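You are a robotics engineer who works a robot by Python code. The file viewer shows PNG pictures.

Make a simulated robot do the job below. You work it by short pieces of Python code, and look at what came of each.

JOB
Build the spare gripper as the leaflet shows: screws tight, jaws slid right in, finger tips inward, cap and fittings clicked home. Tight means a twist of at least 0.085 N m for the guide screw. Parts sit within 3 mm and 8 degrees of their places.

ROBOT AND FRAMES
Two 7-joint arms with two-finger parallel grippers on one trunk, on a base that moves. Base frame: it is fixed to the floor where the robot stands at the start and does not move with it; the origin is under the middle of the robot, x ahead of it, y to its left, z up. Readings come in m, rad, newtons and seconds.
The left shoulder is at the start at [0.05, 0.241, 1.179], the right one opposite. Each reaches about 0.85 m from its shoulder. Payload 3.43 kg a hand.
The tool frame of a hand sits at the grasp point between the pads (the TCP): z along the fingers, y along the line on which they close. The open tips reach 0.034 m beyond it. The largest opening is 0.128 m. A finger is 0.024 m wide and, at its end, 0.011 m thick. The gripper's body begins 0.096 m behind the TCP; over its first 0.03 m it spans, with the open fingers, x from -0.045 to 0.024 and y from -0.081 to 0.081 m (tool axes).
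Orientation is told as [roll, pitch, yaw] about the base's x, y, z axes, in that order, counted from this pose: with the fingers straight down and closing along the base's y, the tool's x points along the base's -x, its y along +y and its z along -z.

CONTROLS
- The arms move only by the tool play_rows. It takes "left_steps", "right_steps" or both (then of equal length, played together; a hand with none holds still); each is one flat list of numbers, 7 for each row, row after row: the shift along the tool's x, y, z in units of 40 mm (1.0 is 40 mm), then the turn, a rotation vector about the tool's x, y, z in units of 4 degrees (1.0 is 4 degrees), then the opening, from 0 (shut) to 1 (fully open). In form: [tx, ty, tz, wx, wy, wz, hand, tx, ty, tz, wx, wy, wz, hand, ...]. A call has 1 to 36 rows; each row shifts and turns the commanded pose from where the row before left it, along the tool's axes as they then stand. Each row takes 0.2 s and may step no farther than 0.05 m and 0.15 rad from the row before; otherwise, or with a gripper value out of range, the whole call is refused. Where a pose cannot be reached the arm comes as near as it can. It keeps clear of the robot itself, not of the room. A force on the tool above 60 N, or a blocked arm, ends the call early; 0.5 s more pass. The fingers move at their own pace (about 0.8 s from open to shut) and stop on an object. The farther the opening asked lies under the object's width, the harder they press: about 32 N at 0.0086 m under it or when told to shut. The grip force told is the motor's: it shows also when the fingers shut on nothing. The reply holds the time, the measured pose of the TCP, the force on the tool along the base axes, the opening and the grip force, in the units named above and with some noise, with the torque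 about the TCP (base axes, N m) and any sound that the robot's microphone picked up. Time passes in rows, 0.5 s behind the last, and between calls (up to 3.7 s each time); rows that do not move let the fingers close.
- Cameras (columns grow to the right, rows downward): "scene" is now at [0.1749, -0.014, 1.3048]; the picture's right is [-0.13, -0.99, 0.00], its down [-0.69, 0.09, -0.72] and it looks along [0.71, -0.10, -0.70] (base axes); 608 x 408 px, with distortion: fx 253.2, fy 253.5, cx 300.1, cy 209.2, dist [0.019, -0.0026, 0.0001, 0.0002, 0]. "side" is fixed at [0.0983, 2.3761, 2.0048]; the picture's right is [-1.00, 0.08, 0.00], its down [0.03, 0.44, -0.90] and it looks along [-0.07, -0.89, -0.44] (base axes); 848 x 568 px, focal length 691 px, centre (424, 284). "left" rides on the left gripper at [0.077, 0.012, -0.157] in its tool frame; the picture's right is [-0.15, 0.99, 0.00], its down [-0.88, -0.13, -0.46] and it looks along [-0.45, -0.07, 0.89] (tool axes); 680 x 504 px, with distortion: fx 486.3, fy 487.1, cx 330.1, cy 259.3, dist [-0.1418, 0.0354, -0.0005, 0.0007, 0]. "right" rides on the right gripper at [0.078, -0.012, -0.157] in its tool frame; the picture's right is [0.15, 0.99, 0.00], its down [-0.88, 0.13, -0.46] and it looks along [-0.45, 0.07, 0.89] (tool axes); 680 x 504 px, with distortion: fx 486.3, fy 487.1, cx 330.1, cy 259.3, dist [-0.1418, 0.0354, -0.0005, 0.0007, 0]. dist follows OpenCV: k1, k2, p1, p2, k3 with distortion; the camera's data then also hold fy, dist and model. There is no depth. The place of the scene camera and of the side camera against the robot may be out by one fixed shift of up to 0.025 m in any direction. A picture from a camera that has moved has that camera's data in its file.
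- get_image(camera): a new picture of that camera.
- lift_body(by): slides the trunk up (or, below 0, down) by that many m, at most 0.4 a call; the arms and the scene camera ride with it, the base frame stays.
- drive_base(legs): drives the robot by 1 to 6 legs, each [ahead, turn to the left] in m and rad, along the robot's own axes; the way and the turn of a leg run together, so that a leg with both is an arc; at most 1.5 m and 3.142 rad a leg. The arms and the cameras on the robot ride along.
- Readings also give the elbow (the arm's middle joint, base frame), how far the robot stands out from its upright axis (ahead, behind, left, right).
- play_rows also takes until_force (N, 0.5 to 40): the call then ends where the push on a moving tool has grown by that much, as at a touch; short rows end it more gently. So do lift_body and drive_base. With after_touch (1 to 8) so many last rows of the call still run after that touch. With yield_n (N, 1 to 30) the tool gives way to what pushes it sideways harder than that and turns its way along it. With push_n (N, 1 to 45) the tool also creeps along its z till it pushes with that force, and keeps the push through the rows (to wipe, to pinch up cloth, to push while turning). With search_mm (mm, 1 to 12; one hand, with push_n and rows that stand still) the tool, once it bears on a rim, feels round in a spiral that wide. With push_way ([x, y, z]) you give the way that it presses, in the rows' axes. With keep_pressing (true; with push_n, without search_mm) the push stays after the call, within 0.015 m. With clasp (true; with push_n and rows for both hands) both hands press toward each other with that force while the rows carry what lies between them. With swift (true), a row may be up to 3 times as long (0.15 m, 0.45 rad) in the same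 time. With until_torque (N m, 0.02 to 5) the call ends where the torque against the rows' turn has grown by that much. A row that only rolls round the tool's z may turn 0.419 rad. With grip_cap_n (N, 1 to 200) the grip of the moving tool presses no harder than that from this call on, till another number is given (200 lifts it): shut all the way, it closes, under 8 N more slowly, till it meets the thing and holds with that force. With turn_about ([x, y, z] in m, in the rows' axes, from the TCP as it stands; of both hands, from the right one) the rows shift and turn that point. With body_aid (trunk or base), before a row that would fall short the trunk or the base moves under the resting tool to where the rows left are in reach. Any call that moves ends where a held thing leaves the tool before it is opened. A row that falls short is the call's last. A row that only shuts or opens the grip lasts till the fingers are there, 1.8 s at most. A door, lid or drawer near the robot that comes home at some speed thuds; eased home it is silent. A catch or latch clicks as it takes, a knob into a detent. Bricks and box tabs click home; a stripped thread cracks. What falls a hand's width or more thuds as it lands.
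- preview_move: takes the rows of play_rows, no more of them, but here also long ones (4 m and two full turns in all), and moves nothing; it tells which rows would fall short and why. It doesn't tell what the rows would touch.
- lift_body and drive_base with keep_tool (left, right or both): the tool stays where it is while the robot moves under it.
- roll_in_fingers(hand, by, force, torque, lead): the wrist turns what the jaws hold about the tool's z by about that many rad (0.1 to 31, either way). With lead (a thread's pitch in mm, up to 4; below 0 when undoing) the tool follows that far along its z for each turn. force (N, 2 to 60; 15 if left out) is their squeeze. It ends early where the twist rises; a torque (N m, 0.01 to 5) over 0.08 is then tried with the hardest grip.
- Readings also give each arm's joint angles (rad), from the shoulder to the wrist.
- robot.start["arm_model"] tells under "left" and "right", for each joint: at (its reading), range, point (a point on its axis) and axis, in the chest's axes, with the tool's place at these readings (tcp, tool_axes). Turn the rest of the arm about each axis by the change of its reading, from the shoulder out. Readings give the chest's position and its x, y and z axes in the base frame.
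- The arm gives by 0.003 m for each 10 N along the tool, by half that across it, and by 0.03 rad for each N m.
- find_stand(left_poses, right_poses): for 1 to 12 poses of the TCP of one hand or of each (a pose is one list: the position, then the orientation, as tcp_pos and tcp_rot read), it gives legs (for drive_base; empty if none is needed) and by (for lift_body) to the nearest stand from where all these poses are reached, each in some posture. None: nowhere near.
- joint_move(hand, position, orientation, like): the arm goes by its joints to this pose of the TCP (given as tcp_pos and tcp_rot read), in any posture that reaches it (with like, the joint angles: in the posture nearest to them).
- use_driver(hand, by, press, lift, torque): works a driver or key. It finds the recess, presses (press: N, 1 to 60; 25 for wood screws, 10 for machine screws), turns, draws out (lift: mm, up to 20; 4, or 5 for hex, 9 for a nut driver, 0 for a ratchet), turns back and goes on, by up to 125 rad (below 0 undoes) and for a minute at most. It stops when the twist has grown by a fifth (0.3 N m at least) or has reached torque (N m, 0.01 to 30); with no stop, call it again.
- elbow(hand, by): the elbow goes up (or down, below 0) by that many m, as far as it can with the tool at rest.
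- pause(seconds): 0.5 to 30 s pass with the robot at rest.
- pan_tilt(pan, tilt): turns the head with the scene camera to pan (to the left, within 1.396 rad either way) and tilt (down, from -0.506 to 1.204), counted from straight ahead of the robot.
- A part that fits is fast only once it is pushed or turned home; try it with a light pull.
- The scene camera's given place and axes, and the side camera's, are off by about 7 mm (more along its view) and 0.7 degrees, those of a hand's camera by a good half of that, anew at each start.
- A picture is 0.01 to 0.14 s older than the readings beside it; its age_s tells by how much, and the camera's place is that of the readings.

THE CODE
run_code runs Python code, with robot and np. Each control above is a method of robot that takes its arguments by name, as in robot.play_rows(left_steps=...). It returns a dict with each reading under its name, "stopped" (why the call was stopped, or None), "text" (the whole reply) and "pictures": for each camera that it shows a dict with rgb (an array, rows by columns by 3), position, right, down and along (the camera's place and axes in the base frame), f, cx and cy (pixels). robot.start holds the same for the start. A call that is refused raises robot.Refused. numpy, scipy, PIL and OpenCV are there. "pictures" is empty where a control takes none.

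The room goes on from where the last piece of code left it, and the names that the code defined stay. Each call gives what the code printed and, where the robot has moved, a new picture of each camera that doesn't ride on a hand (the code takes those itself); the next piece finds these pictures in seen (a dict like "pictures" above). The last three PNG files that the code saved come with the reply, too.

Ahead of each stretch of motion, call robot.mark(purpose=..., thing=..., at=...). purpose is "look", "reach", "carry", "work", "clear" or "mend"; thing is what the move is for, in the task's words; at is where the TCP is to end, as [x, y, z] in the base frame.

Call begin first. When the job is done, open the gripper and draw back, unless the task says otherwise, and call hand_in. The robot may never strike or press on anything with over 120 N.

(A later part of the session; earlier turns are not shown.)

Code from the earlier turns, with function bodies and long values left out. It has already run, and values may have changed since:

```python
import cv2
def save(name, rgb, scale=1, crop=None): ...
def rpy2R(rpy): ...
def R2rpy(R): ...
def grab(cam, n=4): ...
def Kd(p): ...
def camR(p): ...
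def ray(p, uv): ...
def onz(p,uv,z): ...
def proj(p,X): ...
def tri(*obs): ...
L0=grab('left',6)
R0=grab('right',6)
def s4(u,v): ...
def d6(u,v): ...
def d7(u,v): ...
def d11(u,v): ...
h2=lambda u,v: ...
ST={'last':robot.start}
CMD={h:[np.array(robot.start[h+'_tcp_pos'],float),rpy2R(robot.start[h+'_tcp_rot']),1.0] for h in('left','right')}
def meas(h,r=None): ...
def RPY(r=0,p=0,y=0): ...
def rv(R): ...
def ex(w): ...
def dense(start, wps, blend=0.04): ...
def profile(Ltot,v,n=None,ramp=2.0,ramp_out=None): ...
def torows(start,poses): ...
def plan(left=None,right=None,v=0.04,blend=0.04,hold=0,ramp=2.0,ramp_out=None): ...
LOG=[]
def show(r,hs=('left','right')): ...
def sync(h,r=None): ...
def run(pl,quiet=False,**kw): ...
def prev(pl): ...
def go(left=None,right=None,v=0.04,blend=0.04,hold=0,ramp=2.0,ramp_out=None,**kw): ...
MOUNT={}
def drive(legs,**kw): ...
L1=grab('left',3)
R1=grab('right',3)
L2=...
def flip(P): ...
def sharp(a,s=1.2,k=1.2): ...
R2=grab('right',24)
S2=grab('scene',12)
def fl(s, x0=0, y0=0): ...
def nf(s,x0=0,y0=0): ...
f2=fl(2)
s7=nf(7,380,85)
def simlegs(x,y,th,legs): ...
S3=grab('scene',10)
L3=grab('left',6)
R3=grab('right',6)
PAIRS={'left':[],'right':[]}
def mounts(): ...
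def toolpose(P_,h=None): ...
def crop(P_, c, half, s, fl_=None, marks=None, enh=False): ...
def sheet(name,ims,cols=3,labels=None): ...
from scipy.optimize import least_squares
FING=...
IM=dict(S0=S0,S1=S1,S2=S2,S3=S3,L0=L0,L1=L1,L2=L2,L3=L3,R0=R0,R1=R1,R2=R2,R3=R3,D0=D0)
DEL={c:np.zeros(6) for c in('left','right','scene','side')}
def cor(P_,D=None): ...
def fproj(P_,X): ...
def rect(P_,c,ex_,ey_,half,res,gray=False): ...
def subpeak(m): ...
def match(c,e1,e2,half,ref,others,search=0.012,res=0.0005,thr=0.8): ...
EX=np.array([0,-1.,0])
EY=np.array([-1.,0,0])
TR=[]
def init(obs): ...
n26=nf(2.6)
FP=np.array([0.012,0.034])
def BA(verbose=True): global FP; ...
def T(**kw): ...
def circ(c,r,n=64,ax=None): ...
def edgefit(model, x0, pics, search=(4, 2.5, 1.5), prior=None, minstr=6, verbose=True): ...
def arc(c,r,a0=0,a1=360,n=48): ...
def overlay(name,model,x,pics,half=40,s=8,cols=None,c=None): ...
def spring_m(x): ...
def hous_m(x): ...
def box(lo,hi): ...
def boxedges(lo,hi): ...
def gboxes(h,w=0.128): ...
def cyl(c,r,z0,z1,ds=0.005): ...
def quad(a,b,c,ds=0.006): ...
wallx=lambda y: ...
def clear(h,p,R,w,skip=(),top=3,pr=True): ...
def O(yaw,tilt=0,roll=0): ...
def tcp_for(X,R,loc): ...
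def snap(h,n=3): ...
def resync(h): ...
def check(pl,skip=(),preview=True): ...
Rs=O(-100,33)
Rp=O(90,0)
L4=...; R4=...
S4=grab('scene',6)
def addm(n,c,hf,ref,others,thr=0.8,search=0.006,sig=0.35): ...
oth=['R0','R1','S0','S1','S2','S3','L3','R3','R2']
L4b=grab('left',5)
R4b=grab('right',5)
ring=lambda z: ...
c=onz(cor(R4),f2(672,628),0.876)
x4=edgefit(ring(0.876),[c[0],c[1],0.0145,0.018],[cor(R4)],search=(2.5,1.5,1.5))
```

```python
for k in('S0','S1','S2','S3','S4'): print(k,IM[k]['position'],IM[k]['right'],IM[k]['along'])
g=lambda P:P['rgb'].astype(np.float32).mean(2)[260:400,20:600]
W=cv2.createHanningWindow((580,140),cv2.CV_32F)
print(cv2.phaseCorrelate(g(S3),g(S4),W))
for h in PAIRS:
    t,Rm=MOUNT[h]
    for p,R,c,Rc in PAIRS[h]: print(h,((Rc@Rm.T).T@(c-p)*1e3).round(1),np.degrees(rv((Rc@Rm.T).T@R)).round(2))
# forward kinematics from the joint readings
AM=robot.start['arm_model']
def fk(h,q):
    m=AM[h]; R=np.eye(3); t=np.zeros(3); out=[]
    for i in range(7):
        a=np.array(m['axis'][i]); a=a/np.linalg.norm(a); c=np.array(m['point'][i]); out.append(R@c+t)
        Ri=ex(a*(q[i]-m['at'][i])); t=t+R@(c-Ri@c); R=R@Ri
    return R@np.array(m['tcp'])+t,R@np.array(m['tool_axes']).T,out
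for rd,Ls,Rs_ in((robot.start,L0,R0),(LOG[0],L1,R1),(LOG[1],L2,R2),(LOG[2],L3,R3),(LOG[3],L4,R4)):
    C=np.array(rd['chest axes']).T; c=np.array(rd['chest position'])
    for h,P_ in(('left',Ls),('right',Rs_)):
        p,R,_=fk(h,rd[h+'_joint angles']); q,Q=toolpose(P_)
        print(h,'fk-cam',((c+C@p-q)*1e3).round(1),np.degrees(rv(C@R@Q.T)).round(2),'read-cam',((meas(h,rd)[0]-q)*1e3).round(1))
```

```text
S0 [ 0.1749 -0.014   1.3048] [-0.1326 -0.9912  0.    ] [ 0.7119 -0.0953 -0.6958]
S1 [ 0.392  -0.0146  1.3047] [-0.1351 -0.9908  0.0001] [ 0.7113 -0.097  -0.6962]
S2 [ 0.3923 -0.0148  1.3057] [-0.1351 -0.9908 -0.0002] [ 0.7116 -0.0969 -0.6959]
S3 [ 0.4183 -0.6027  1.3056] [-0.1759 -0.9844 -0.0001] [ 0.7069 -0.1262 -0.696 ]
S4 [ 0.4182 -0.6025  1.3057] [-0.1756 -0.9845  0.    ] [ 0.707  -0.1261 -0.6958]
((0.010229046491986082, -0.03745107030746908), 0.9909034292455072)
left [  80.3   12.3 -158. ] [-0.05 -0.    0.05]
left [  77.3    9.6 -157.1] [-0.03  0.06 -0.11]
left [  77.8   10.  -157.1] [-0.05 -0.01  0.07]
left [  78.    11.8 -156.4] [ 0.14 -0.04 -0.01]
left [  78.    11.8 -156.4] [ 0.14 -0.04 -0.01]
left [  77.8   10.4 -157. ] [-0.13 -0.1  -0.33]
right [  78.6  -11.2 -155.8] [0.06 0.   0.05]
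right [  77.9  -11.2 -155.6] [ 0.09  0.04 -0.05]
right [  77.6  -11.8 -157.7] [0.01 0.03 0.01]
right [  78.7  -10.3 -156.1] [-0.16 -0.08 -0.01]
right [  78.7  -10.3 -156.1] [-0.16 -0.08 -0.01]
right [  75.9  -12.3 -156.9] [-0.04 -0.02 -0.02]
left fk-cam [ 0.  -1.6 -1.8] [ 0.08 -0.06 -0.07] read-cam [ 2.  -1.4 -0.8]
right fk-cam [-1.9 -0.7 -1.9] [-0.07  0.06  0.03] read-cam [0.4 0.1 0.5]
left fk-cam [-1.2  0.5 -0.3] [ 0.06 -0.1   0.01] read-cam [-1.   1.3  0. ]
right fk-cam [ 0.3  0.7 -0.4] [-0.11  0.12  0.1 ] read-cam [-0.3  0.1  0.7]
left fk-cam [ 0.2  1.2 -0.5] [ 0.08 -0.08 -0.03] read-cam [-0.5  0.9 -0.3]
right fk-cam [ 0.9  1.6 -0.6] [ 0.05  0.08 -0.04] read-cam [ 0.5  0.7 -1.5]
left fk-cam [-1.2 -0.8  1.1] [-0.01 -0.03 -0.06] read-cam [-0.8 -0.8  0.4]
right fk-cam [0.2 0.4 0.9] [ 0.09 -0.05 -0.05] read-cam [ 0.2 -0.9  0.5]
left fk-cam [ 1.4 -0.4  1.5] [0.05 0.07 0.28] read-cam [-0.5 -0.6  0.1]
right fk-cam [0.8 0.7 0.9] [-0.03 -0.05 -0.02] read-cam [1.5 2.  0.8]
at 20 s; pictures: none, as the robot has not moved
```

```python
IM['R4']=R4
def rim(z,a0,a1,b0,b1): return lambda x:[(arc((x[0],x[1],z),0.0155,a0,a1),),(arc((x[0],x[1],z),0.019,b0,b1),)]
o={}
for k,c0,ar in(('R3',(0.855,-0.7025),(0,360,-80,80)),('L3',(0.857,-0.698),(190,370,-100,-10)),('R4',(0.858,-0.706),(0,360,20,160))):
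    m=rim(0.875,*ar); x=edgefit(m,c0,[cor(IM[k])],search=(1.5,1.2,1.2)); o[k]=fproj(cor(IM[k]),[x[0],x[1],0.875])[0]
print(tri(*[(cor(IM[k]),uv) for k,uv in o.items()]))
TR.append([init(o),o,'spring',0.3])
TR.append([np.array([0.7,-0.7,0.86]),{'R4':f2(1228,628),'S3':n26(839,684),'S4':n26(839,684)},'crank1',0.5]); TR[-1][0]=init(TR[-1][1])
TR.append([np.array([0.7,-0.7,0.86]),{'R4':f2(1298,732),'S3':n26(802,717),'S4':n26(802,717)},'crank2',0.5]); TR[-1][0]=init(TR[-1][1])
BA()
for t in TR[-3:]: print(t[2],{k:(fproj(cor(IM[k]),t[0])[0]-uv).round(1).tolist() for k,uv in t[1].items()})
save('a.png',np.vstack([rect(cor(IM[k]),(0.83,-0.70,0.86),EX,EY,(0.12,0.11),0.0003) for k in('R4',)]+[rect(cor(S4),(0.83,-0.70,0.86),EX,EY,(0.12,0.11),0.0003)]))
```

```text
fit [0.85542, -0.70244] sd(mm) [0.07 0.06] n 96 med px 0.08
fit [0.85697, -0.6978] sd(mm) [0.11 0.08] n 71 med px 0.08
fit [0.85791, -0.70564] sd(mm) [0.04 0.04] n 94 med px 0.08
(array([ 0.8601, -0.7024,  0.8697]), [array([-0.5, -0.4]), array([-2. , -1.1]), array([ 2.7, -3.3])])
left [ 0.09 -2.41  1.04] [-0.17   0.185 -0.325] sd [0.33 0.36 0.28] [0.055 0.046 0.03 ]
right [ 0.4   5.06 -8.74] [ 0.284 -0.131 -0.705] sd [0.29 0.37 0.25] [0.057 0.041 0.027]
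scene [-2.17 11.07  3.93] [ 0.297 -0.206 -0.78 ] sd [0.45 0.49 0.31] [0.042 0.041 0.025]
FP [0.0117 0.0317] {'R1': (54, 1.47), 'S1': (106, 0.44), 'S2': (124, 0.46), 'R2': (82, 0.67), 'S0': (122, 0.43), 'L1': (52, 0.68), 'L2': (76, 0.38), 'L0': (16, 1.88), 'R0': (18, 1.09), 'L3': (22, 1.94), 'R3': (12, 0.95), 'S3': (32, 1.17), 'L4': (16, 0.81), 'R4': (6, 3.6), 'S4': (4, 1.44), 'Fleft': (8, 2.26), 'Fright': (8, 2.03), 'prior': (18, 1.31), 'pf': (2, 1.66)}
housing [ 0.5741 -0.1176  0.907 ]
port1 [ 0.5387 -0.0538  0.8746]
port2 [ 0.5355 -0.177   0.8756]
cs1 [ 0.6286 -0.0444  0.8662]
cs2 [ 0.6257 -0.19    0.8669]
dial1 [ 0.6397 -0.3375  0.861 ]
star1 [0.5892 0.0811 0.8588]
star2 [0.5399 0.1067 0.8604]
star3 [0.5744 0.1983 0.8564]
star4 [0.6327 0.1201 0.8595]
star5 [0.5297 0.1643 0.8587]
knob [ 0.8352 -0.5831  1.0065]
blue [ 0.865  -0.5023  1.0255]
redc [ 0.8613 -0.6654  1.0257]
labTR [ 0.9163 -0.6397  1.0846]
labBR [ 0.9157 -0.6402  1.0507]
jawpeg [ 0.9025 -0.4267  0.8808]
fingC [ 0.8989 -0.3534  0.8853]
fingB [ 0.8584 -0.338   0.8858]
piston [ 0.8119 -0.4346  0.9136]
yRend [ 0.9402 -0.4853  0.8544]
dialL0 [ 0.6408 -0.3375  0.8607]
dialL1 [ 0.6767 -0.3687  0.8608]
dialL2 [ 0.6674 -0.4162  0.861 ]
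dialL3 [ 0.622  -0.4316  0.8609]
hex [ 0.6312 -0.3852  0.8723]
spring [ 0.8589 -0.7025  0.8705]
crank1 [ 0.6976 -0.6973  0.8607]
crank2 [ 0.6738 -0.6641  0.8599]
spring {'R3': [-0.5, -0.0], 'L3': [-2.4, -0.6], 'R4': [0.4, -2.6]}
crank1 {'R4': [0.1, -0.3], 'S3': [0.7, 0.1], 'S4': [0.8, 0.1]}
crank2 {'R4': [0.2, -0.4], 'S3': [1.1, 0.2], 'S4': [1.2, 0.2]}
at 20 s; pictures: a.png
```

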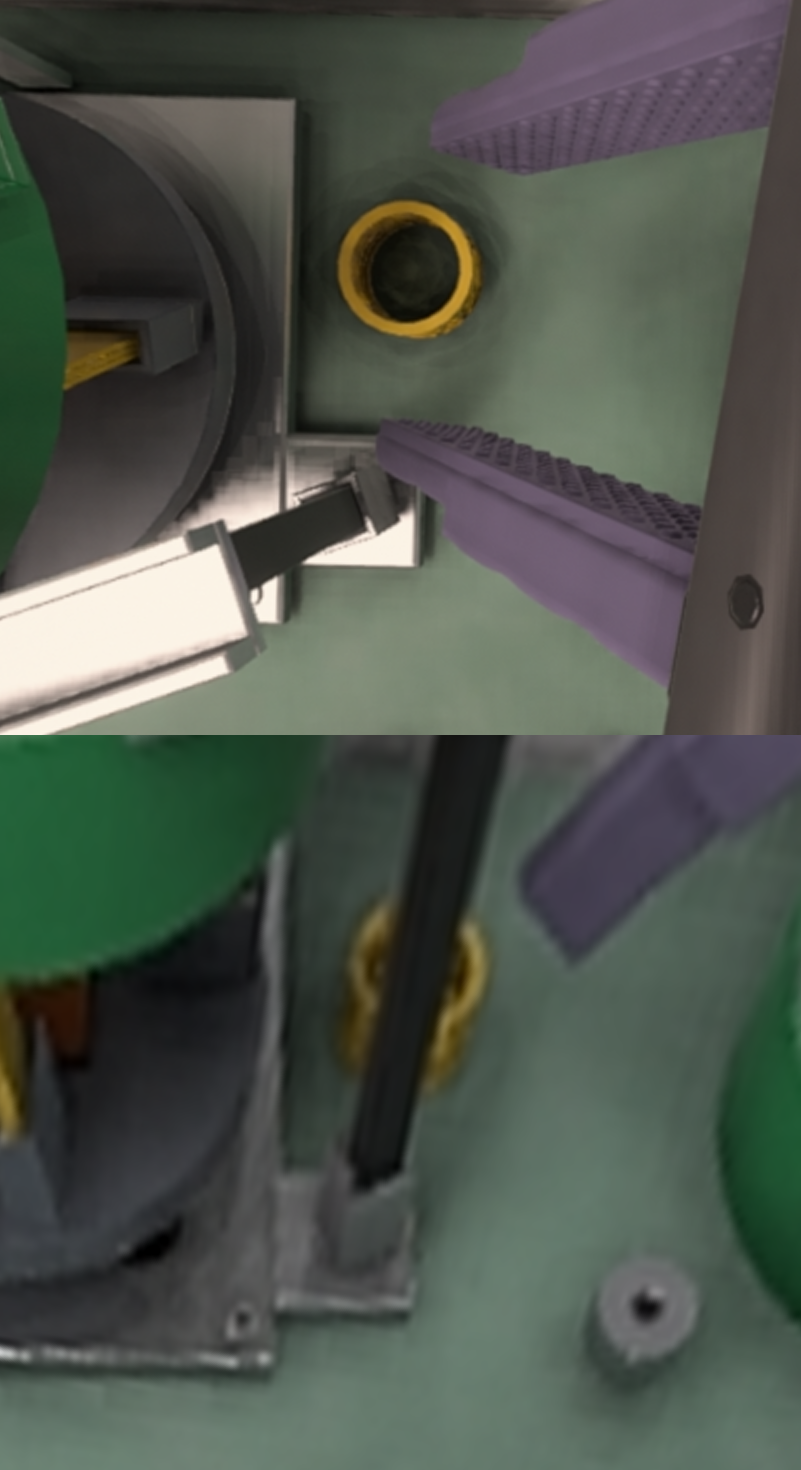

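```python
def BA2(intr=False,perimg=0.0,perrot=0.0,fixfp=False,apply=False,show_=True):
    global FP
    cams=['left','right','scene']; keys=sorted({k for t in TR for k in t[1] if IM[k]['cam'] in cams})
    nk=len(keys)
    x0=np.r_[np.concatenate([DEL[c] for c in cams]),FP,np.zeros(12),np.zeros(6*nk),np.concatenate([t[0] for t in TR])]
    by={}
    for i,t in enumerate(TR):
        for k,uv in t[1].items():
            if k in keys: by.setdefault(k,[]).append((i,uv,t[3] if len(t)>3 else 0.35))
    by={k:(np.array([a[0] for a in l]),np.array([a[1] for a in l]),np.array([a[2] for a in l])[:,None]) for k,l in by.items()}
    def mk(P_,D,I,e=None):
        Q=cor(P_,D); j=cams.index(P_['cam']); a=I[j]
        Q['f']=P_['f']*(1+a[0]); Q['fy']=P_['fy']*(1+a[0]); Q['cx']=P_['cx']+a[1]*500; Q['cy']=P_['cy']+a[2]*500; Q['dist']=P_['dist']+np.array([a[3],0,0,0,0])
        if e is not None:
            Q['position']=Q['position']+e[:3]; Rn=ex(e[3:])@camR(Q); Q['right'],Q['down'],Q['along']=Rn.T
        return Q
    def fun(x,split=False):
        D={c:x[6*i:6*i+6] for i,c in enumerate(cams)}; fp=x[18:20]; I=x[20:32].reshape(3,4); E=x[32:32+6*nk].reshape(nk,6); X=x[32+6*nk:].reshape(-1,3); out={}
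        for j,k in enumerate(keys):
            ix,uv,sg=by[k]; out[k]=((fproj(mk(IM[k],D,I,E[j]),X[ix])-uv)/sg).ravel()
        for h,P_ in(('left',L3),('right',R3)):
            p,R=toolpose(P_); 
            pts=[p+R@np.array([sx*fp[0],sy*0.064,fp[1]]) for sy in(1,-1) for sx in(-1,1)]
            out['F'+h]=((fproj(mk(P_,D,I),pts)-np.array(FING[h]))/0.4).ravel()
        out['prior']=np.r_[[D[c]/np.r_[[s]*3,[a]*3] for c,s,a in(('left',.003,.005),('right',.003,.005),('scene',.015,.008))]].ravel()
        out['pf']=(fp-[0.012,0.034])/[0.0005,0.0001 if fixfp else 0.002]
        out['pi']=(I/(np.array([0.02,0.01,0.01,0.03]) if intr else 1e-6)).ravel()
        out['pe']=(E/np.r_[[max(perimg,1e-6)]*3,[max(perrot,1e-6)]*3]).ravel()
        return out if split else np.concatenate(list(out.values()))
    from scipy.sparse import lil_matrix
    o=fun(x0,True); m=sum(len(v) for v in o.values()); Sp=lil_matrix((m,len(x0)),dtype=int); r0=0
    for k,v in o.items():
        if k in by:
            j=keys.index(k); Sp[r0:r0+len(v),:32]=1; Sp[r0:r0+len(v),32+6*j:38+6*j]=1
            for a,i in enumerate(by[k][0]): Sp[r0+2*a:r0+2*a+2,32+6*nk+3*i:35+6*nk+3*i]=1
        elif k=='pe':
            for a in range(len(v)): Sp[r0+a,32+a]=1
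        else: Sp[r0:r0+len(v),:32]=1
        r0+=len(v)
    from scipy.optimize._numdiff import approx_derivative,group_columns
    grp=group_columns(Sp.tocsr())
    jac=lambda x:approx_derivative(fun,x,method='2-point',abs_step=1e-7,sparsity=(Sp.tocsr(),grp)).toarray()
    s=least_squares(fun,x0,jac=jac,loss='soft_l1',f_scale=1.5,x_scale=0.001,max_nfev=25)
    print('cost',round(s.cost,1),'FP',s.x[18:20])
    for i,c in enumerate(cams): print(' ',c,(s.x[6*i:6*i+3]*1e3).round(2),np.degrees(s.x[6*i+3:6*i+6]).round(3),'intr',s.x[20+4*i:24+4*i]*[1,500,500,1] if intr else '')
    if show_: print(' ',{k:round(float(np.sqrt(np.mean(v**2))),2) for k,v in fun(s.x,True).items()})
    if perimg and show_:
        for j,k in enumerate(keys): e=s.x[32+6*j:38+6*j]; print('   ',k,(e[:3]*1e3).round(1),np.degrees(e[3:]).round(2))
    if apply:
        for i,c in enumerate(cams): DEL[c]=s.x[6*i:6*i+6]
        FP=s.x[18:20]
        for t,X in zip(TR,s.x[32+6*nk:].reshape(-1,3)): t[0]=X
    return s
s=BA2(); s=BA2(intr=True); s=BA2(perimg=0.001,perrot=0.002)
```

```text
cost 209.6 FP [0.0117 0.0315]
  left [ 0.12 -2.29  0.99] [-0.159  0.184 -0.324] intr 
  right [ 0.34  5.18 -8.78] [ 0.296 -0.123 -0.701] intr 
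  scene [-2.17 11.02  3.87] [ 0.296 -0.207 -0.779] intr 
  {'L0': 1.9, 'L1': 0.69, 'L2': 0.39, 'L3': 1.93, 'L4': 0.82, 'R0': 1.09, 'R1': 1.47, 'R2': 0.66, 'R3': 0.96, 'R4': 3.78, 'S0': 0.43, 'S1': 0.45, 'S2': 0.46, 'S3': 1.19, 'S4': 1.49, 'Fleft': 2.1, 'Fright': 1.86, 'prior': 1.19, 'pf': 0.98, 'pi': 0.0, 'pe': 0.01}
cost 179.8 FP [0.0116 0.032 ]
  left [ 0.19 -2.04  4.26] [-0.113  0.553 -0.343] intr [-0.0087  3.1671  0.6033 -0.0051]
  right [ 0.3   5.18 -7.39] [ 0.509  0.068 -0.697] intr [-0.0028  1.8896 -1.1424 -0.0006]
  scene [-3.56 10.58  5.67] [ 0.148 -0.363 -0.836] intr [-0.0054 -1.5251  0.1788  0.002 ]
  {'L0': 1.66, 'L1': 0.66, 'L2': 0.41, 'L3': 1.78, 'L4': 0.68, 'R0': 1.27, 'R1': 1.53, 'R2': 0.64, 'R3': 1.29, 'R4': 2.08, 'S0': 0.4, 'S1': 0.4, 'S2': 0.41, 'S3': 0.9, 'S4': 0.94, 'Fleft': 0.95, 'Fright': 1.37, 'prior': 1.31, 'pf': 0.88, 'pi': 0.29, 'pe': 0.01}
cost 86.8 FP [0.0116 0.032 ]
  left [ 0.37 -2.5   2.69] [-0.171  0.144 -0.308] intr 
  right [-0.03  4.93 -7.41] [ 0.284 -0.119 -0.648] intr 
  scene [-3.1  10.85  5.37] [ 0.199 -0.132 -0.769] intr 
  {'L0': 0.57, 'L1': 0.34, 'L2': 0.37, 'L3': 0.42, 'L4': 0.32, 'R0': 0.66, 'R1': 1.11, 'R2': 0.53, 'R3': 0.44, 'R4': 0.14, 'S0': 0.34, 'S1': 0.37, 'S2': 0.35, 'S3': 0.45, 'S4': 0.26, 'Fleft': 0.64, 'Fright': 0.44, 'prior': 1.11, 'pf': 0.91, 'pi': 0.0, 'pe': 0.46}
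    L0 [ 1.  -0.2 -0.2] [ 0.02 -0.08 -0.06]
    L1 [-0.1  0.   0.6] [0.04 0.03 0.  ]
    L2 [-0.1 -0.3 -0.7] [ 0.05  0.03 -0.02]
    L3 [-1.2 -0.3 -0.5] [-0.17  0.06 -0.06]
    L4 [ 0.7 -1.7  0.9] [ 0.01 -0.04  0.04]
    R0 [-0.6 -0.1  0.3] [-0.    0.02  0.06]
    R1 [-0.2  0.1  0.2] [-0.03 -0.04  0.06]
    R2 [-0.2  0.7 -0.5] [ 0.01  0.1  -0.01]
    R3 [ 0.   0.2 -0.3] [0.01 0.03 0.  ]
    R4 [0.6 1.4 0.3] [ 0.08 -0.03 -0.01]
    S0 [-0.   0.1  0.3] [-0.   -0.03 -0.02]
    S1 [ 0.3 -0.  -0.1] [-0.   -0.01 -0.  ]
    S2 [ 0.1  0.1 -0.1] [-0.02 -0.02 -0.  ]
    S3 [-0.3 -0.1 -0. ] [0.01 0.02 0.06]
    S4 [-0.1 -0.  -0.1] [-0.    0.02 -0.  ]
at 20 s; pictures: none, as the robot has not moved
```

```python
s=BA2(perimg=0.001,perrot=0.002,apply=True,show_=False)
P_=cor(L4)
for z in(0.910,0.9136,0.917): print(z,onz(P_,f2(694,620),z))
for z in(0.861,0.863,0.866):
    c=onz(P_,f2(695,683),z); m=lambda x:[(arc((x[0],x[1],z),x[2],130,410),)]
    x=edgefit(m,[c[0],c[1],0.019],[P_],search=(2,1.5,1.5))
ims=[crop(cor(L4),f2(694,670),45,8,enh=True)[0],crop(cor(S4),n26(505,600),18,20,enh=True)[0],crop(cor(R2),fl(5,170,150)(335,320),30,12,enh=True)[0]]
sheet('a.png',ims,2)
x=edgefit(rim(0.875,0,360,20,160),(0.858,-0.706),[cor(R4)],search=(1.5,1.2,1.2))
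```

```text
cost 86.8 FP [0.0116 0.032 ]
  left [ 0.37 -2.5   2.69] [-0.171  0.144 -0.308] intr 
  right [-0.03  4.93 -7.41] [ 0.284 -0.119 -0.648] intr 
  scene [-3.1  10.85  5.37] [ 0.199 -0.132 -0.769] intr 
0.91 [ 0.8118 -0.4334  0.91  ]
0.9136 [ 0.8116 -0.4347  0.9136]
0.917 [ 0.8115 -0.4359  0.917 ]
fit [0.81149, -0.43457, 0.01962] sd(mm) [0.05 0.08 0.05] n 48 med px 0.13
fit [0.81142, -0.43514, 0.01948] sd(mm) [0.05 0.08 0.05] n 48 med px 0.12
fit [0.81129, -0.436, 0.01926] sd(mm) [0.05 0.08 0.05] n 48 med px 0.12
fit [0.85775, -0.70528] sd(mm) [0.04 0.04] n 94 med px 0.09
at 20 s; pictures: a.png
```

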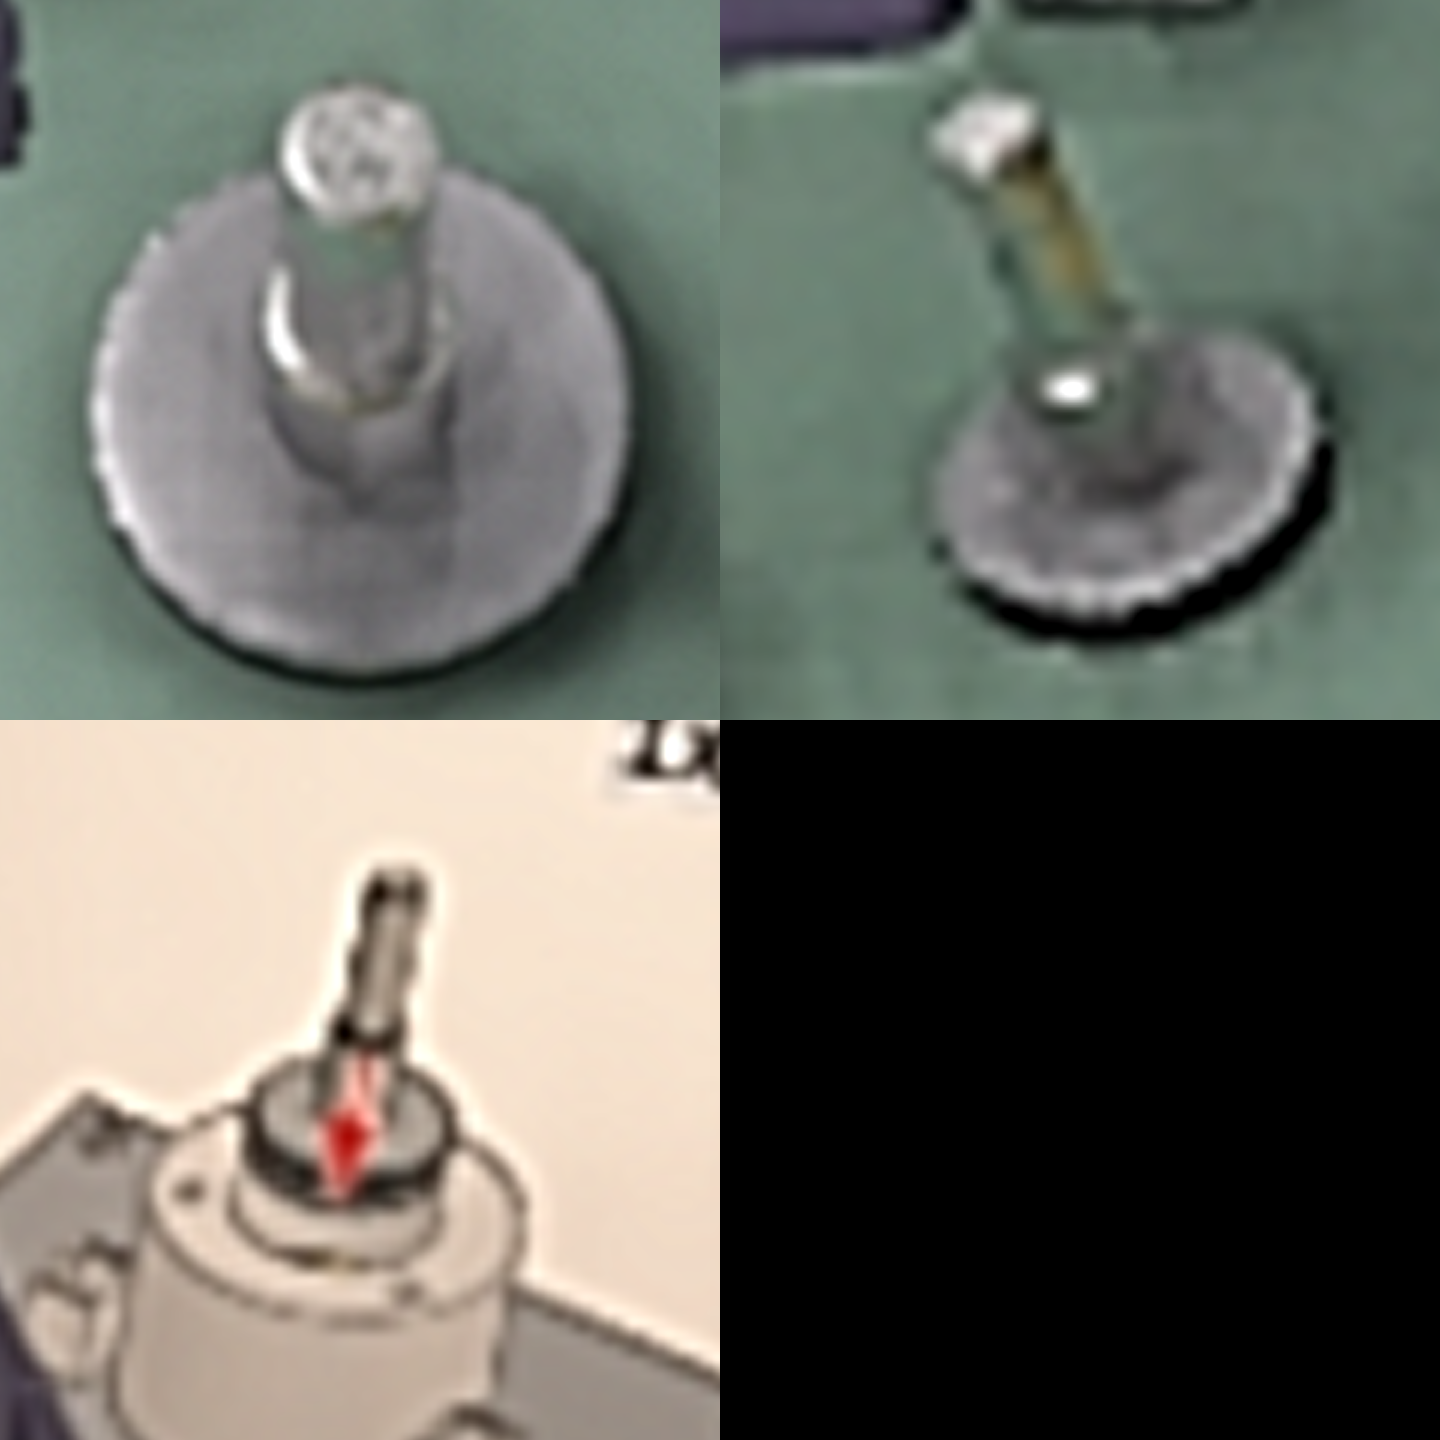

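```python
def rs(*hs):
    for h in hs or('left','right'):
        q,Q=toolpose(grab(h,1)); CMD[h][0]=q; CMD[h][1]=Q
def err(h):
    q,Q=toolpose(grab(h,1)); print(h,'actual-cmd mm',((q-CMD[h][0])*1e3).round(2),'deg',np.degrees(rv(Q@CMD[h][1].T)).round(2),'at',q); return q,Q
mounts(); rs()
u=Rs[:,2]*[1,1,0]; u/=np.linalg.norm(u)
ps=np.array([0.8578,-0.7053,0.875])-0.011*u+[0,0,0.0235]
pp=np.array([0.8115,-0.4349,0.927])
pl=plan(left=[(pp,Rp,0.2)],right=[(ps+[0,0,0.02]-0.006*u,Rs,0.41),(ps,Rs,0.41)],v=0.014,blend=0.015,hold=1)
if check(pl,preview=False):
    robot.mark(purpose='reach',thing='spring and piston',at=list(map(float,ps)))
    run(pl); err('left'); err('right')
    L5=grab('left',4); R5=grab('right',4)
    sheet('a.png',[crop(cor(L5),(330,210),110,3.5)[0],crop(cor(R5),(330,210),110,3.5)[0]],2)
```

```text
left 6 [ 0.0781  0.0111 -0.157 ] [0.001  0.001  0.0005] [[-0.1463, 0.9892, -0.0008], [-0.8799, -0.1306, -0.4569], [-0.452, -0.0661, 0.8895]]
right 6 [ 0.0778 -0.0111 -0.1564] [0.001  0.0007 0.0007] [[0.1458, 0.9893, 0.0012], [-0.8802, 0.1303, -0.4564], [-0.4516, 0.0655, 0.8898]]
left 8 rows; min clearance [(32.9, 'blueclip', 0, 5), (32.9, 'blueclip', 0, 6), (32.9, 'blueclip', 0, 7)]
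right 8 rows; min clearance [(10.9, 'socket', 7, 5), (10.9, 'socket', 7, 6), (10.9, 'socket', 7, 7)]
left pos [ 0.8117 -0.4338  0.927 ] rpy [ 0.3  0.3 90.3] err mm [0.2 1.1 0. ] F [-1.1, -0.2, -0.9] T [0.03, 0.03, 0.03] w 0.0263 gf 0.1
right pos [ 0.8566 -0.7144  0.8994] rpy [   0.3   33.1 -100. ] err mm [0.7 1.7 0.9] F [0.2, 0.3, -0.5] T [0.03, 0.01, 0.03] w 0.0528 gf 0.1
  t 21.9 stopped: None | base [0.2412, -0.5801, -0.04] chest z 1.1779 ["left joints allow a turn about the tool's z of: [2.269, -3.665]", "right joints allow a turn about the tool's z of: [4.189, -1.92]"]
left actual-cmd mm [ 0.05 -0.38  0.59] deg [-0.42  0.18  0.15] at [ 0.8115 -0.4353  0.9276]
right actual-cmd mm [-0.18 -1.21  0.53] deg [ 0.01 -0.33 -0.08] at [ 0.8557 -0.7173  0.899 ]
at 22 s; pictures: scene, side, a.png
```

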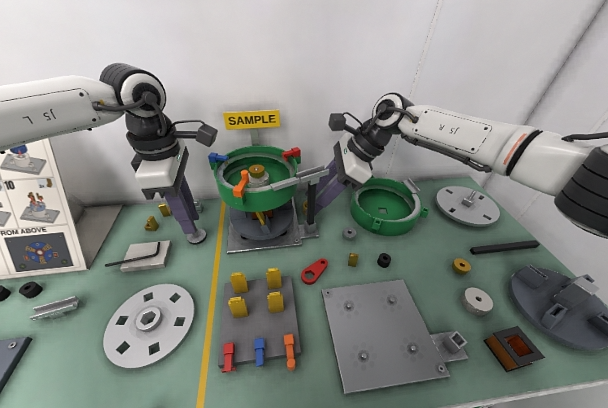

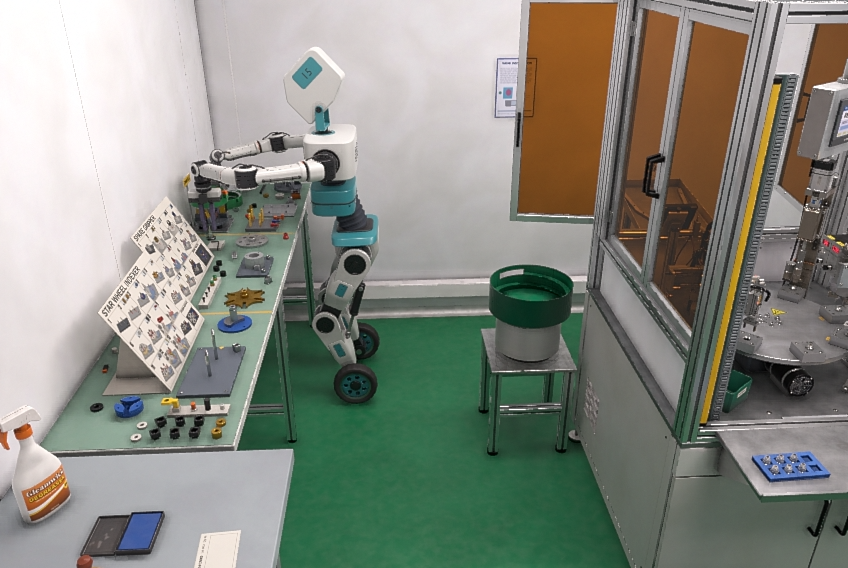

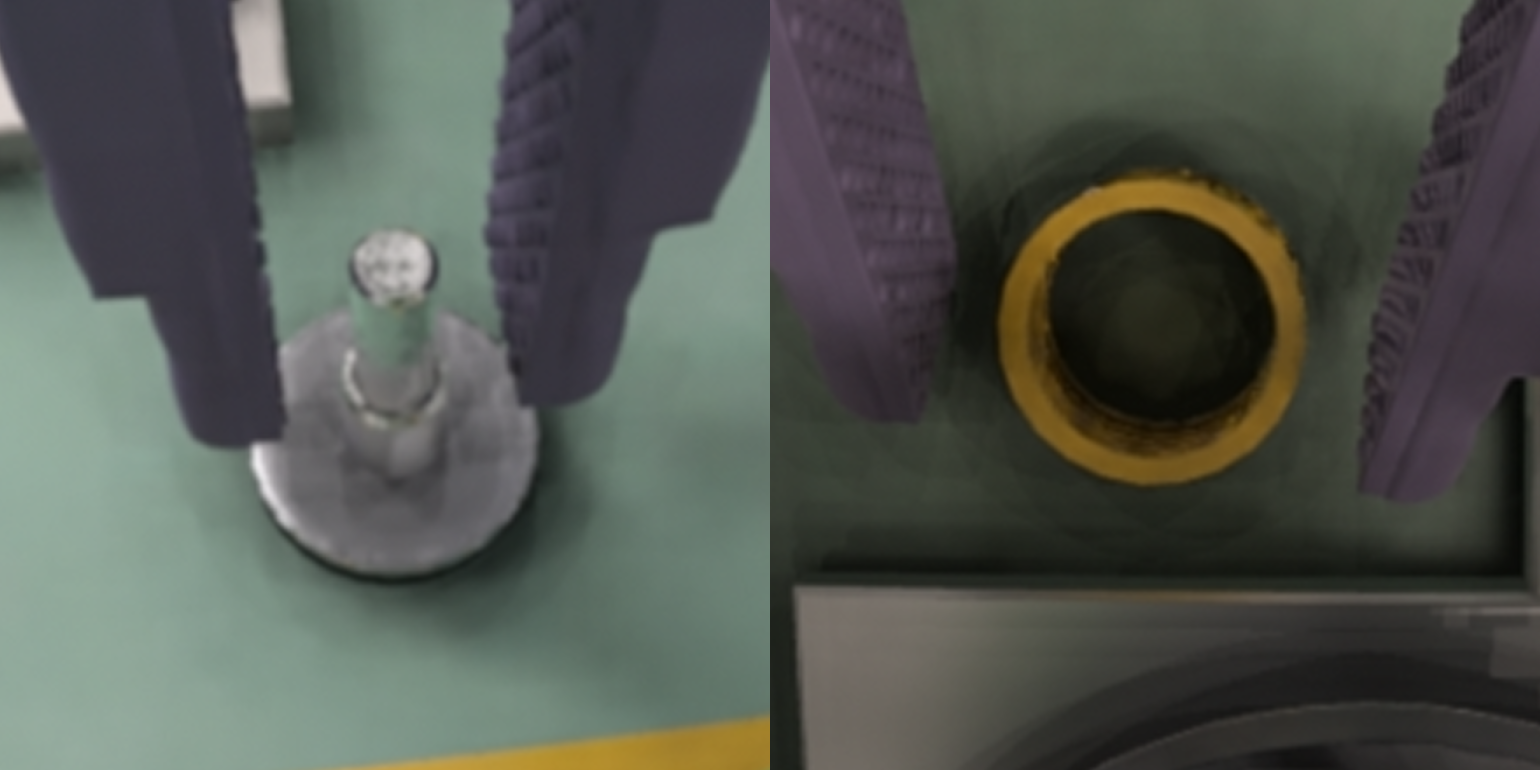

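```python
def logpair(h):
    P_=grab(h,1); p,R=meas(h); PAIRS[h].append((p,R,P_['position'].copy(),camR(P_)))
logpair('left'); logpair('right')
def intool(P_,X):
    p,R=toolpose(P_); return (np.array(X)-p)@R
mr=lambda x:[(arc((x[0],x[1],x[2]),0.0155),),(arc((x[0],x[1],x[2]),0.019,10,170),)]
x=edgefit(mr,(0.858,-0.7053,0.875),[cor(R5)],search=(3,1.5,1.2)); print('spring in tool',intool(R5,x))
md=lambda x:[(arc((x[0],x[1],x[2]),0.0195,200,340),)]
x=edgefit(md,(0.8115,-0.4349,0.8625),[cor(L5)],search=(3,1.5,1.2),prior=[1,1,0.0005]); print('disc in tool',intool(L5,x))
def grip(left=None,right=None,n=1,**kw):
    pl={h:[(CMD[h][0],CMD[h][1],g)]*n for h,g in(('left',left),('right',right)) if g is not None}
    return run(pl,**kw)
robot.mark(purpose='reach',thing='spring and piston',at=list(map(float,ps)))
r=grip(left=0.0,right=0.0,n=2,grip_cap_n=20)
L6=grab('left',3); R6=grab('right',3)
sheet('a.png',[crop(cor(L6),(330,210),110,3.5)[0],crop(cor(R6),(330,210),110,3.5)[0]],2)
```

```text
fit [0.85862, -0.70521, 0.87267] sd(mm) [0.04 0.08 0.3 ] n 93 med px 0.07
spring in tool [-0.0039  0.0006  0.0289]
fit [0.81198, -0.43635, 0.86238] sd(mm) [0.06 0.13 0.51] n 51 med px 0.08
disc in tool [ 0.0006 -0.0006  0.0652]
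left pos [ 0.8118 -0.4337  0.9275] rpy [ 0.3  0.3 90.3] err mm [0.3 1.2 0.5] F [-0.5, 0.3, 0.4] T [-0.02, 0.0, -0.01] w 0.0095 gf 19.1
right pos [ 0.8567 -0.7146  0.8994] rpy [   0.3   33.1 -100. ] err mm [0.8 1.5 0.9] F [0.1, -0.1, 0.0] T [0.02, 0.01, -0.01] w 0.0364 gf 18.0
  t 23.3 stopped: None | base [0.2412, -0.5801, -0.04] chest z 1.1779 ["left joints allow a turn about the tool's z of: [2.269, -3.665]", "right joints allow a turn about the tool's z of: [4.189, -1.92]"]
at 23 s; pictures: scene, side, a.png
```

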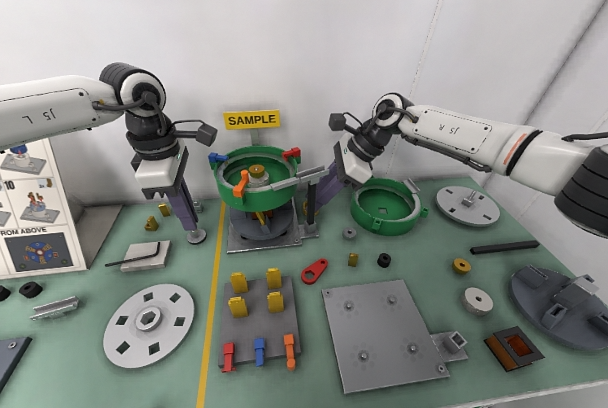

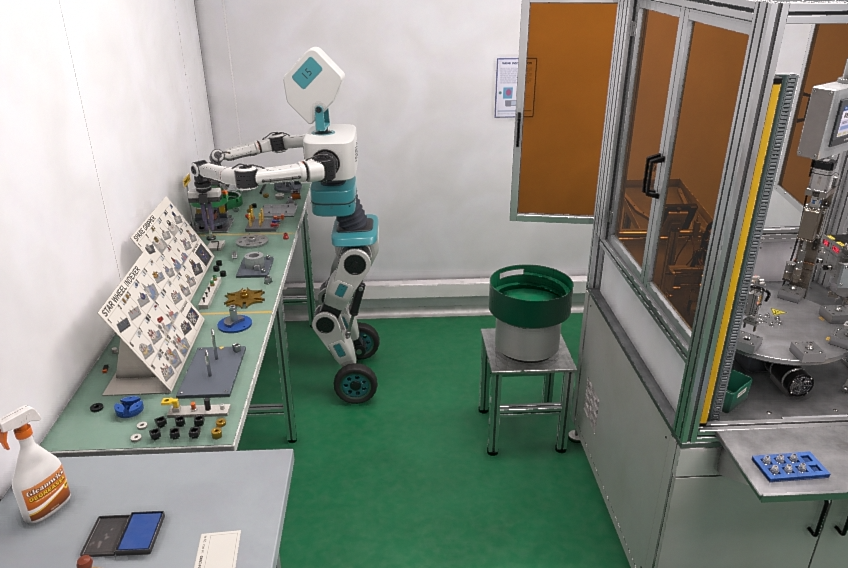

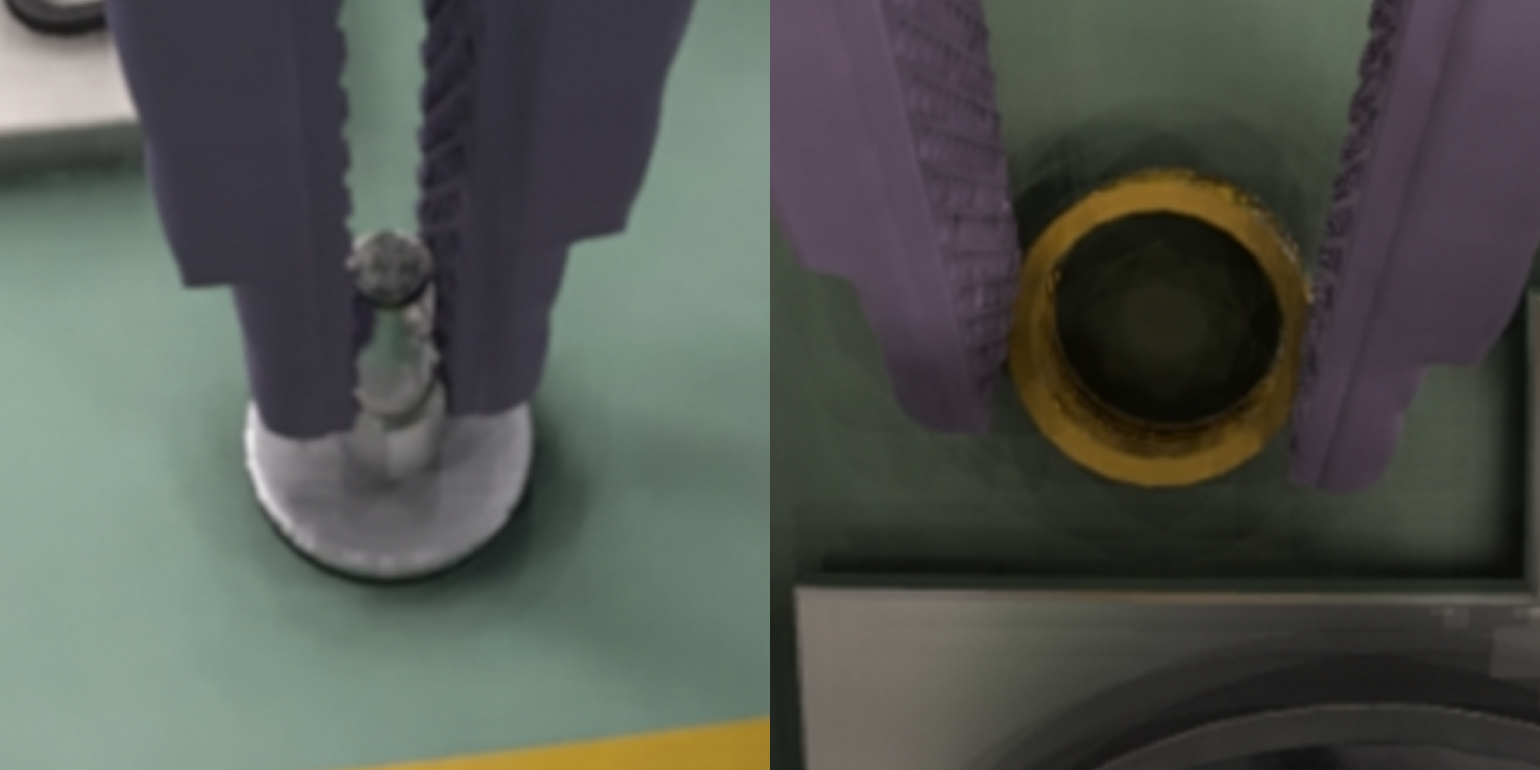

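```python
def basepose():
    r=ST['last']; C=np.array(r['chest axes']); return np.array([r['chest position'][0],r['chest position'][1],np.arctan2(C[0,1],C[0,0])])
def rel(a,l,z,b=None):
    b=basepose() if b is None else b; return np.array([b[0]+a*np.cos(b[2])-l*np.sin(b[2]),b[1]+a*np.sin(b[2])+l*np.cos(b[2]),z])
SPR_UP=CMD['right'][1].copy()
pl=plan(left=[(pp+[0,0,0.07],Rp),((0.74,-0.42,1.03),Rp),(rel(0.36,0.17,1.03),Rp)],
        right=[(ps+[0,0,0.02]-0.006*u,Rs),(ps-Rs[:,2]*0.09,Rs),((0.76,-0.80,1.0),Rs),(rel(0.36,-0.06,1.0),Rs)],blend=0.05,v=0.035,ramp=3)
for h in pl: pl[h]=[(p,R,0.3 if h=='right' else 0.08) for p,R,g in pl[h]]
ok=check(pl)
for h in pl: pl[h]=[(p,R,0.0) for p,R,g in pl[h]]
if ok:
    robot.mark(purpose='carry',thing='spring and piston',at=list(map(float,rel(0.36,-0.06,1.0))))
    run(pl)
    L7=grab('left',3); R7=grab('right',3); logpair('left'); logpair('right')
    sheet('a.png',[crop(cor(L7),(330,210),110,3.5)[0],crop(cor(R7),(330,210),110,3.5)[0]],2)
    print(ST['last']['stands out'])
```

```text
left 15 rows; min clearance [(32.9, 'blueclip', 0, 0), (34.0, 'blueclip', 0, 1), (43.1, 'blueclip', 0, 2)]
right 15 rows; min clearance [(17.9, 'socket', 7, 0), (21.1, 'socket', 7, 1), (24.6, 'wall', 0, 2)]
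every row is in reach
left pos [ 0.613  -0.4257  1.0299] rpy [ 0.3  0.3 90.4] err mm [ 2.  -0.1 -0.1] F [0.0, -0.6, -2.2] T [-0.02, -0.01, 0.0] w 0.0095 gf 19.5
right pos [ 0.6027 -0.655   1.002 ] rpy [   0.3   33.1 -100. ] err mm [1.8 0.4 2. ] F [-0.1, 0.0, -0.3] T [0.02, -0.02, -0.02] w 0.0362 gf 18.2
  t 26.7 stopped: None | base [0.2412, -0.5801, -0.04] chest z 1.1824 ["left joints allow a turn about the tool's z of: [2.793, -3.316]", "right joints allow a turn about the tool's z of: [3.142, -2.793]"]
[0.427, 0.28, 0.516, 0.533]
at 27 s; pictures: scene, side, a.png
```

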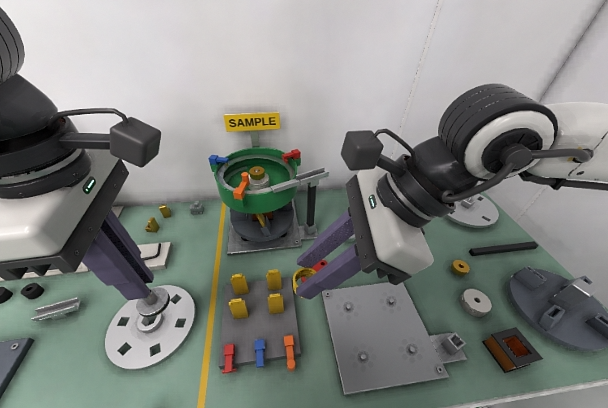

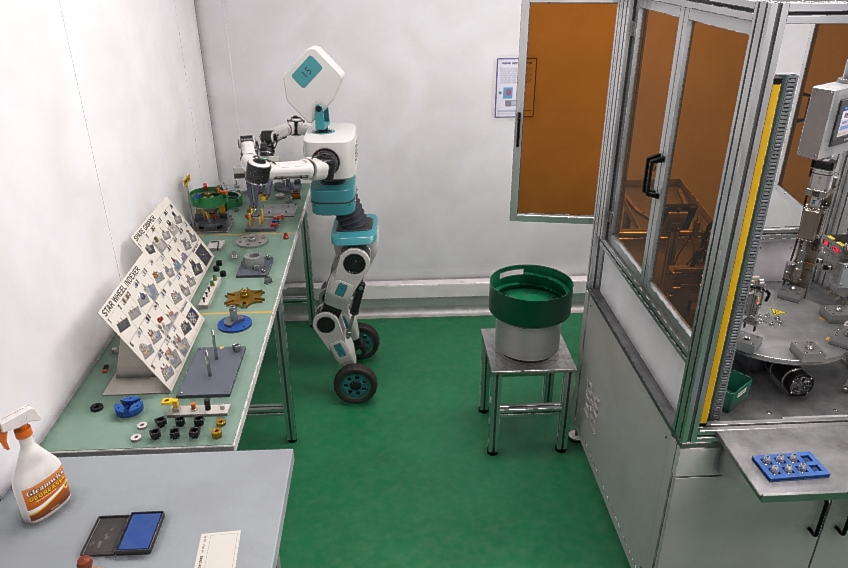

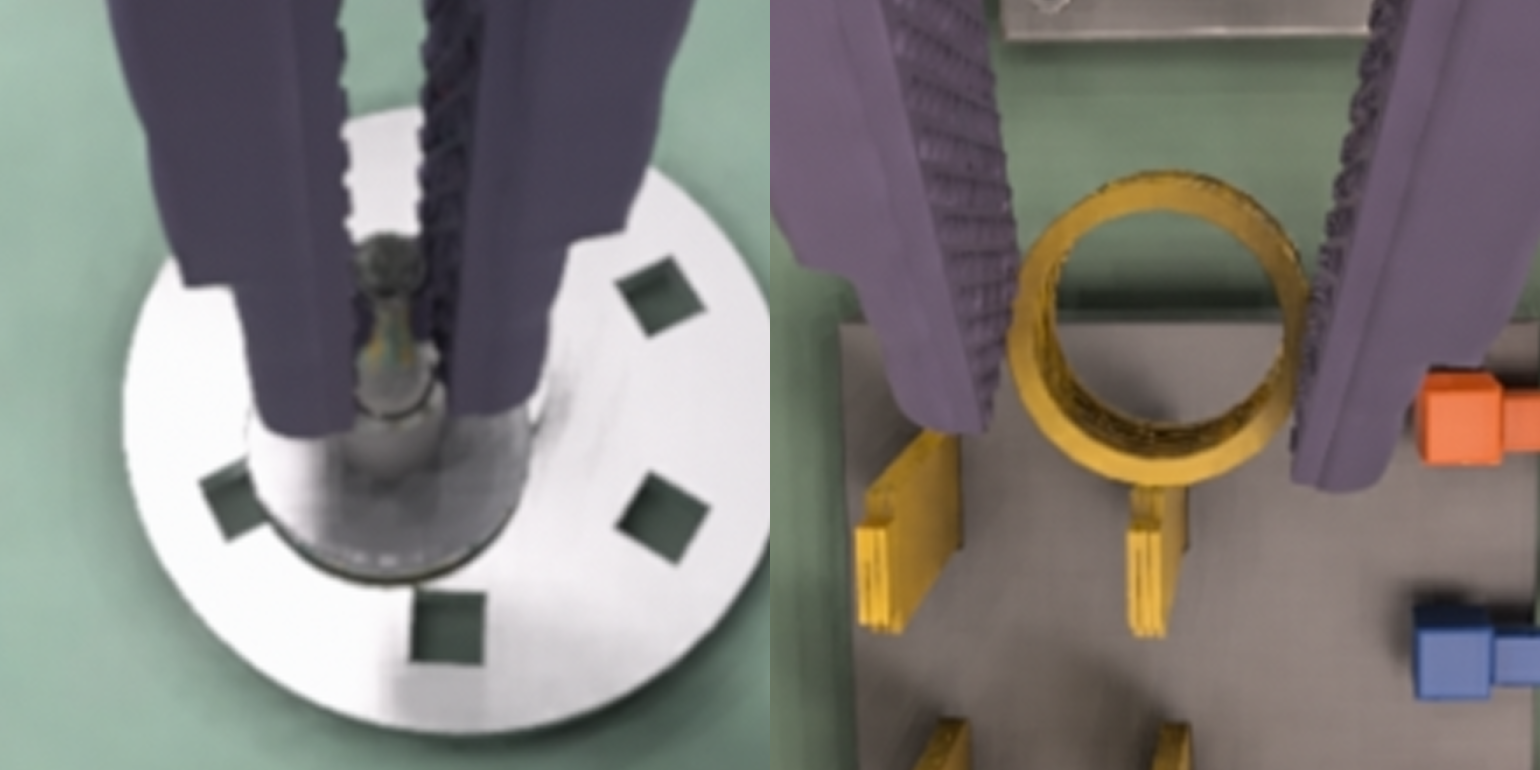

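```python
def route(target,xc=0.15,b=None,hb=-0.031):
    b=basepose() if b is None else b; sg=np.sign(target[1]-b[1]); hc=sg*np.pi/2+hb
    t1=hc-b[2]; t3=target[2]-hc
    def f(v):
        l=[[v[0],t1],[v[1],0],[v[2],t3]]; e=simlegs(*b,l); m=simlegs(*b,l[:1])
        return [e[0]-target[0],e[1]-target[1],m[0]-(xc+0.031*m[1])]
    v=least_squares(f,[-0.1,0.5,0.1]).x
    return [[float(v[0]),float(t1)],[float(v[1]),0.0],[float(v[2]),float(t3)]]
legs=route((0.228,-0.065,-0.02),0.165); print(legs,simlegs(*basepose(),legs))
robot.mark(purpose='carry',thing='spring and piston',at=[0.585,-0.13,1.0])
r=drive(legs); rs()
L8=grab('left',5); R8=grab('right',5); S8=grab('scene',5); logpair('left'); logpair('right')
save('b.png',flip(L8),2); save('c.png',flip(R8),2)
```

```text
[[-0.15163568021772378, 1.5833080314710617], [0.5455235710366426, 0.0], [0.10247925294848222, -1.5597963267948967]] [ 0.228 -0.065 -0.02 ]
left pos [0.5577 0.1358 1.0298] rpy [ 0.1  0.2 96.8] err mm [0. 0. 0.] F [-1.0, -0.4, -0.9] T [-0.04, 0.03, -0.01] w 0.0095 gf 19.4
right pos [ 0.5756 -0.0932  1.0015] rpy [  0.2  33.  -93.3] err mm [0. 0. 0.] F [-1.0, -0.2, -0.3] T [-0.01, 0.0, -0.03] w 0.0362 gf 18.4
  t 41.7 stopped: stopped in leg 3: the robot was blocked (the scanner: something stands in the base's way); the commanded pose is now the measured one | base [0.2127, -0.0618, 0.074] chest z 1.1819 ['stops so far: 1', "stopped in leg 3: the robot was blocked (the scanner: something stands in the base's way); the commanded pose is now the measured one"]
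stands out [0.427, 0.28, 0.516, 0.534] chest [0.2104, -0.0602, 1.1819] [[0.9974, 0.0717, -0.0001], [-0.0717, 0.9974, 0.0], [0.0001, 0.0, 1.0]]
at 42 s; pictures: scene, side, b.png, c.png
```

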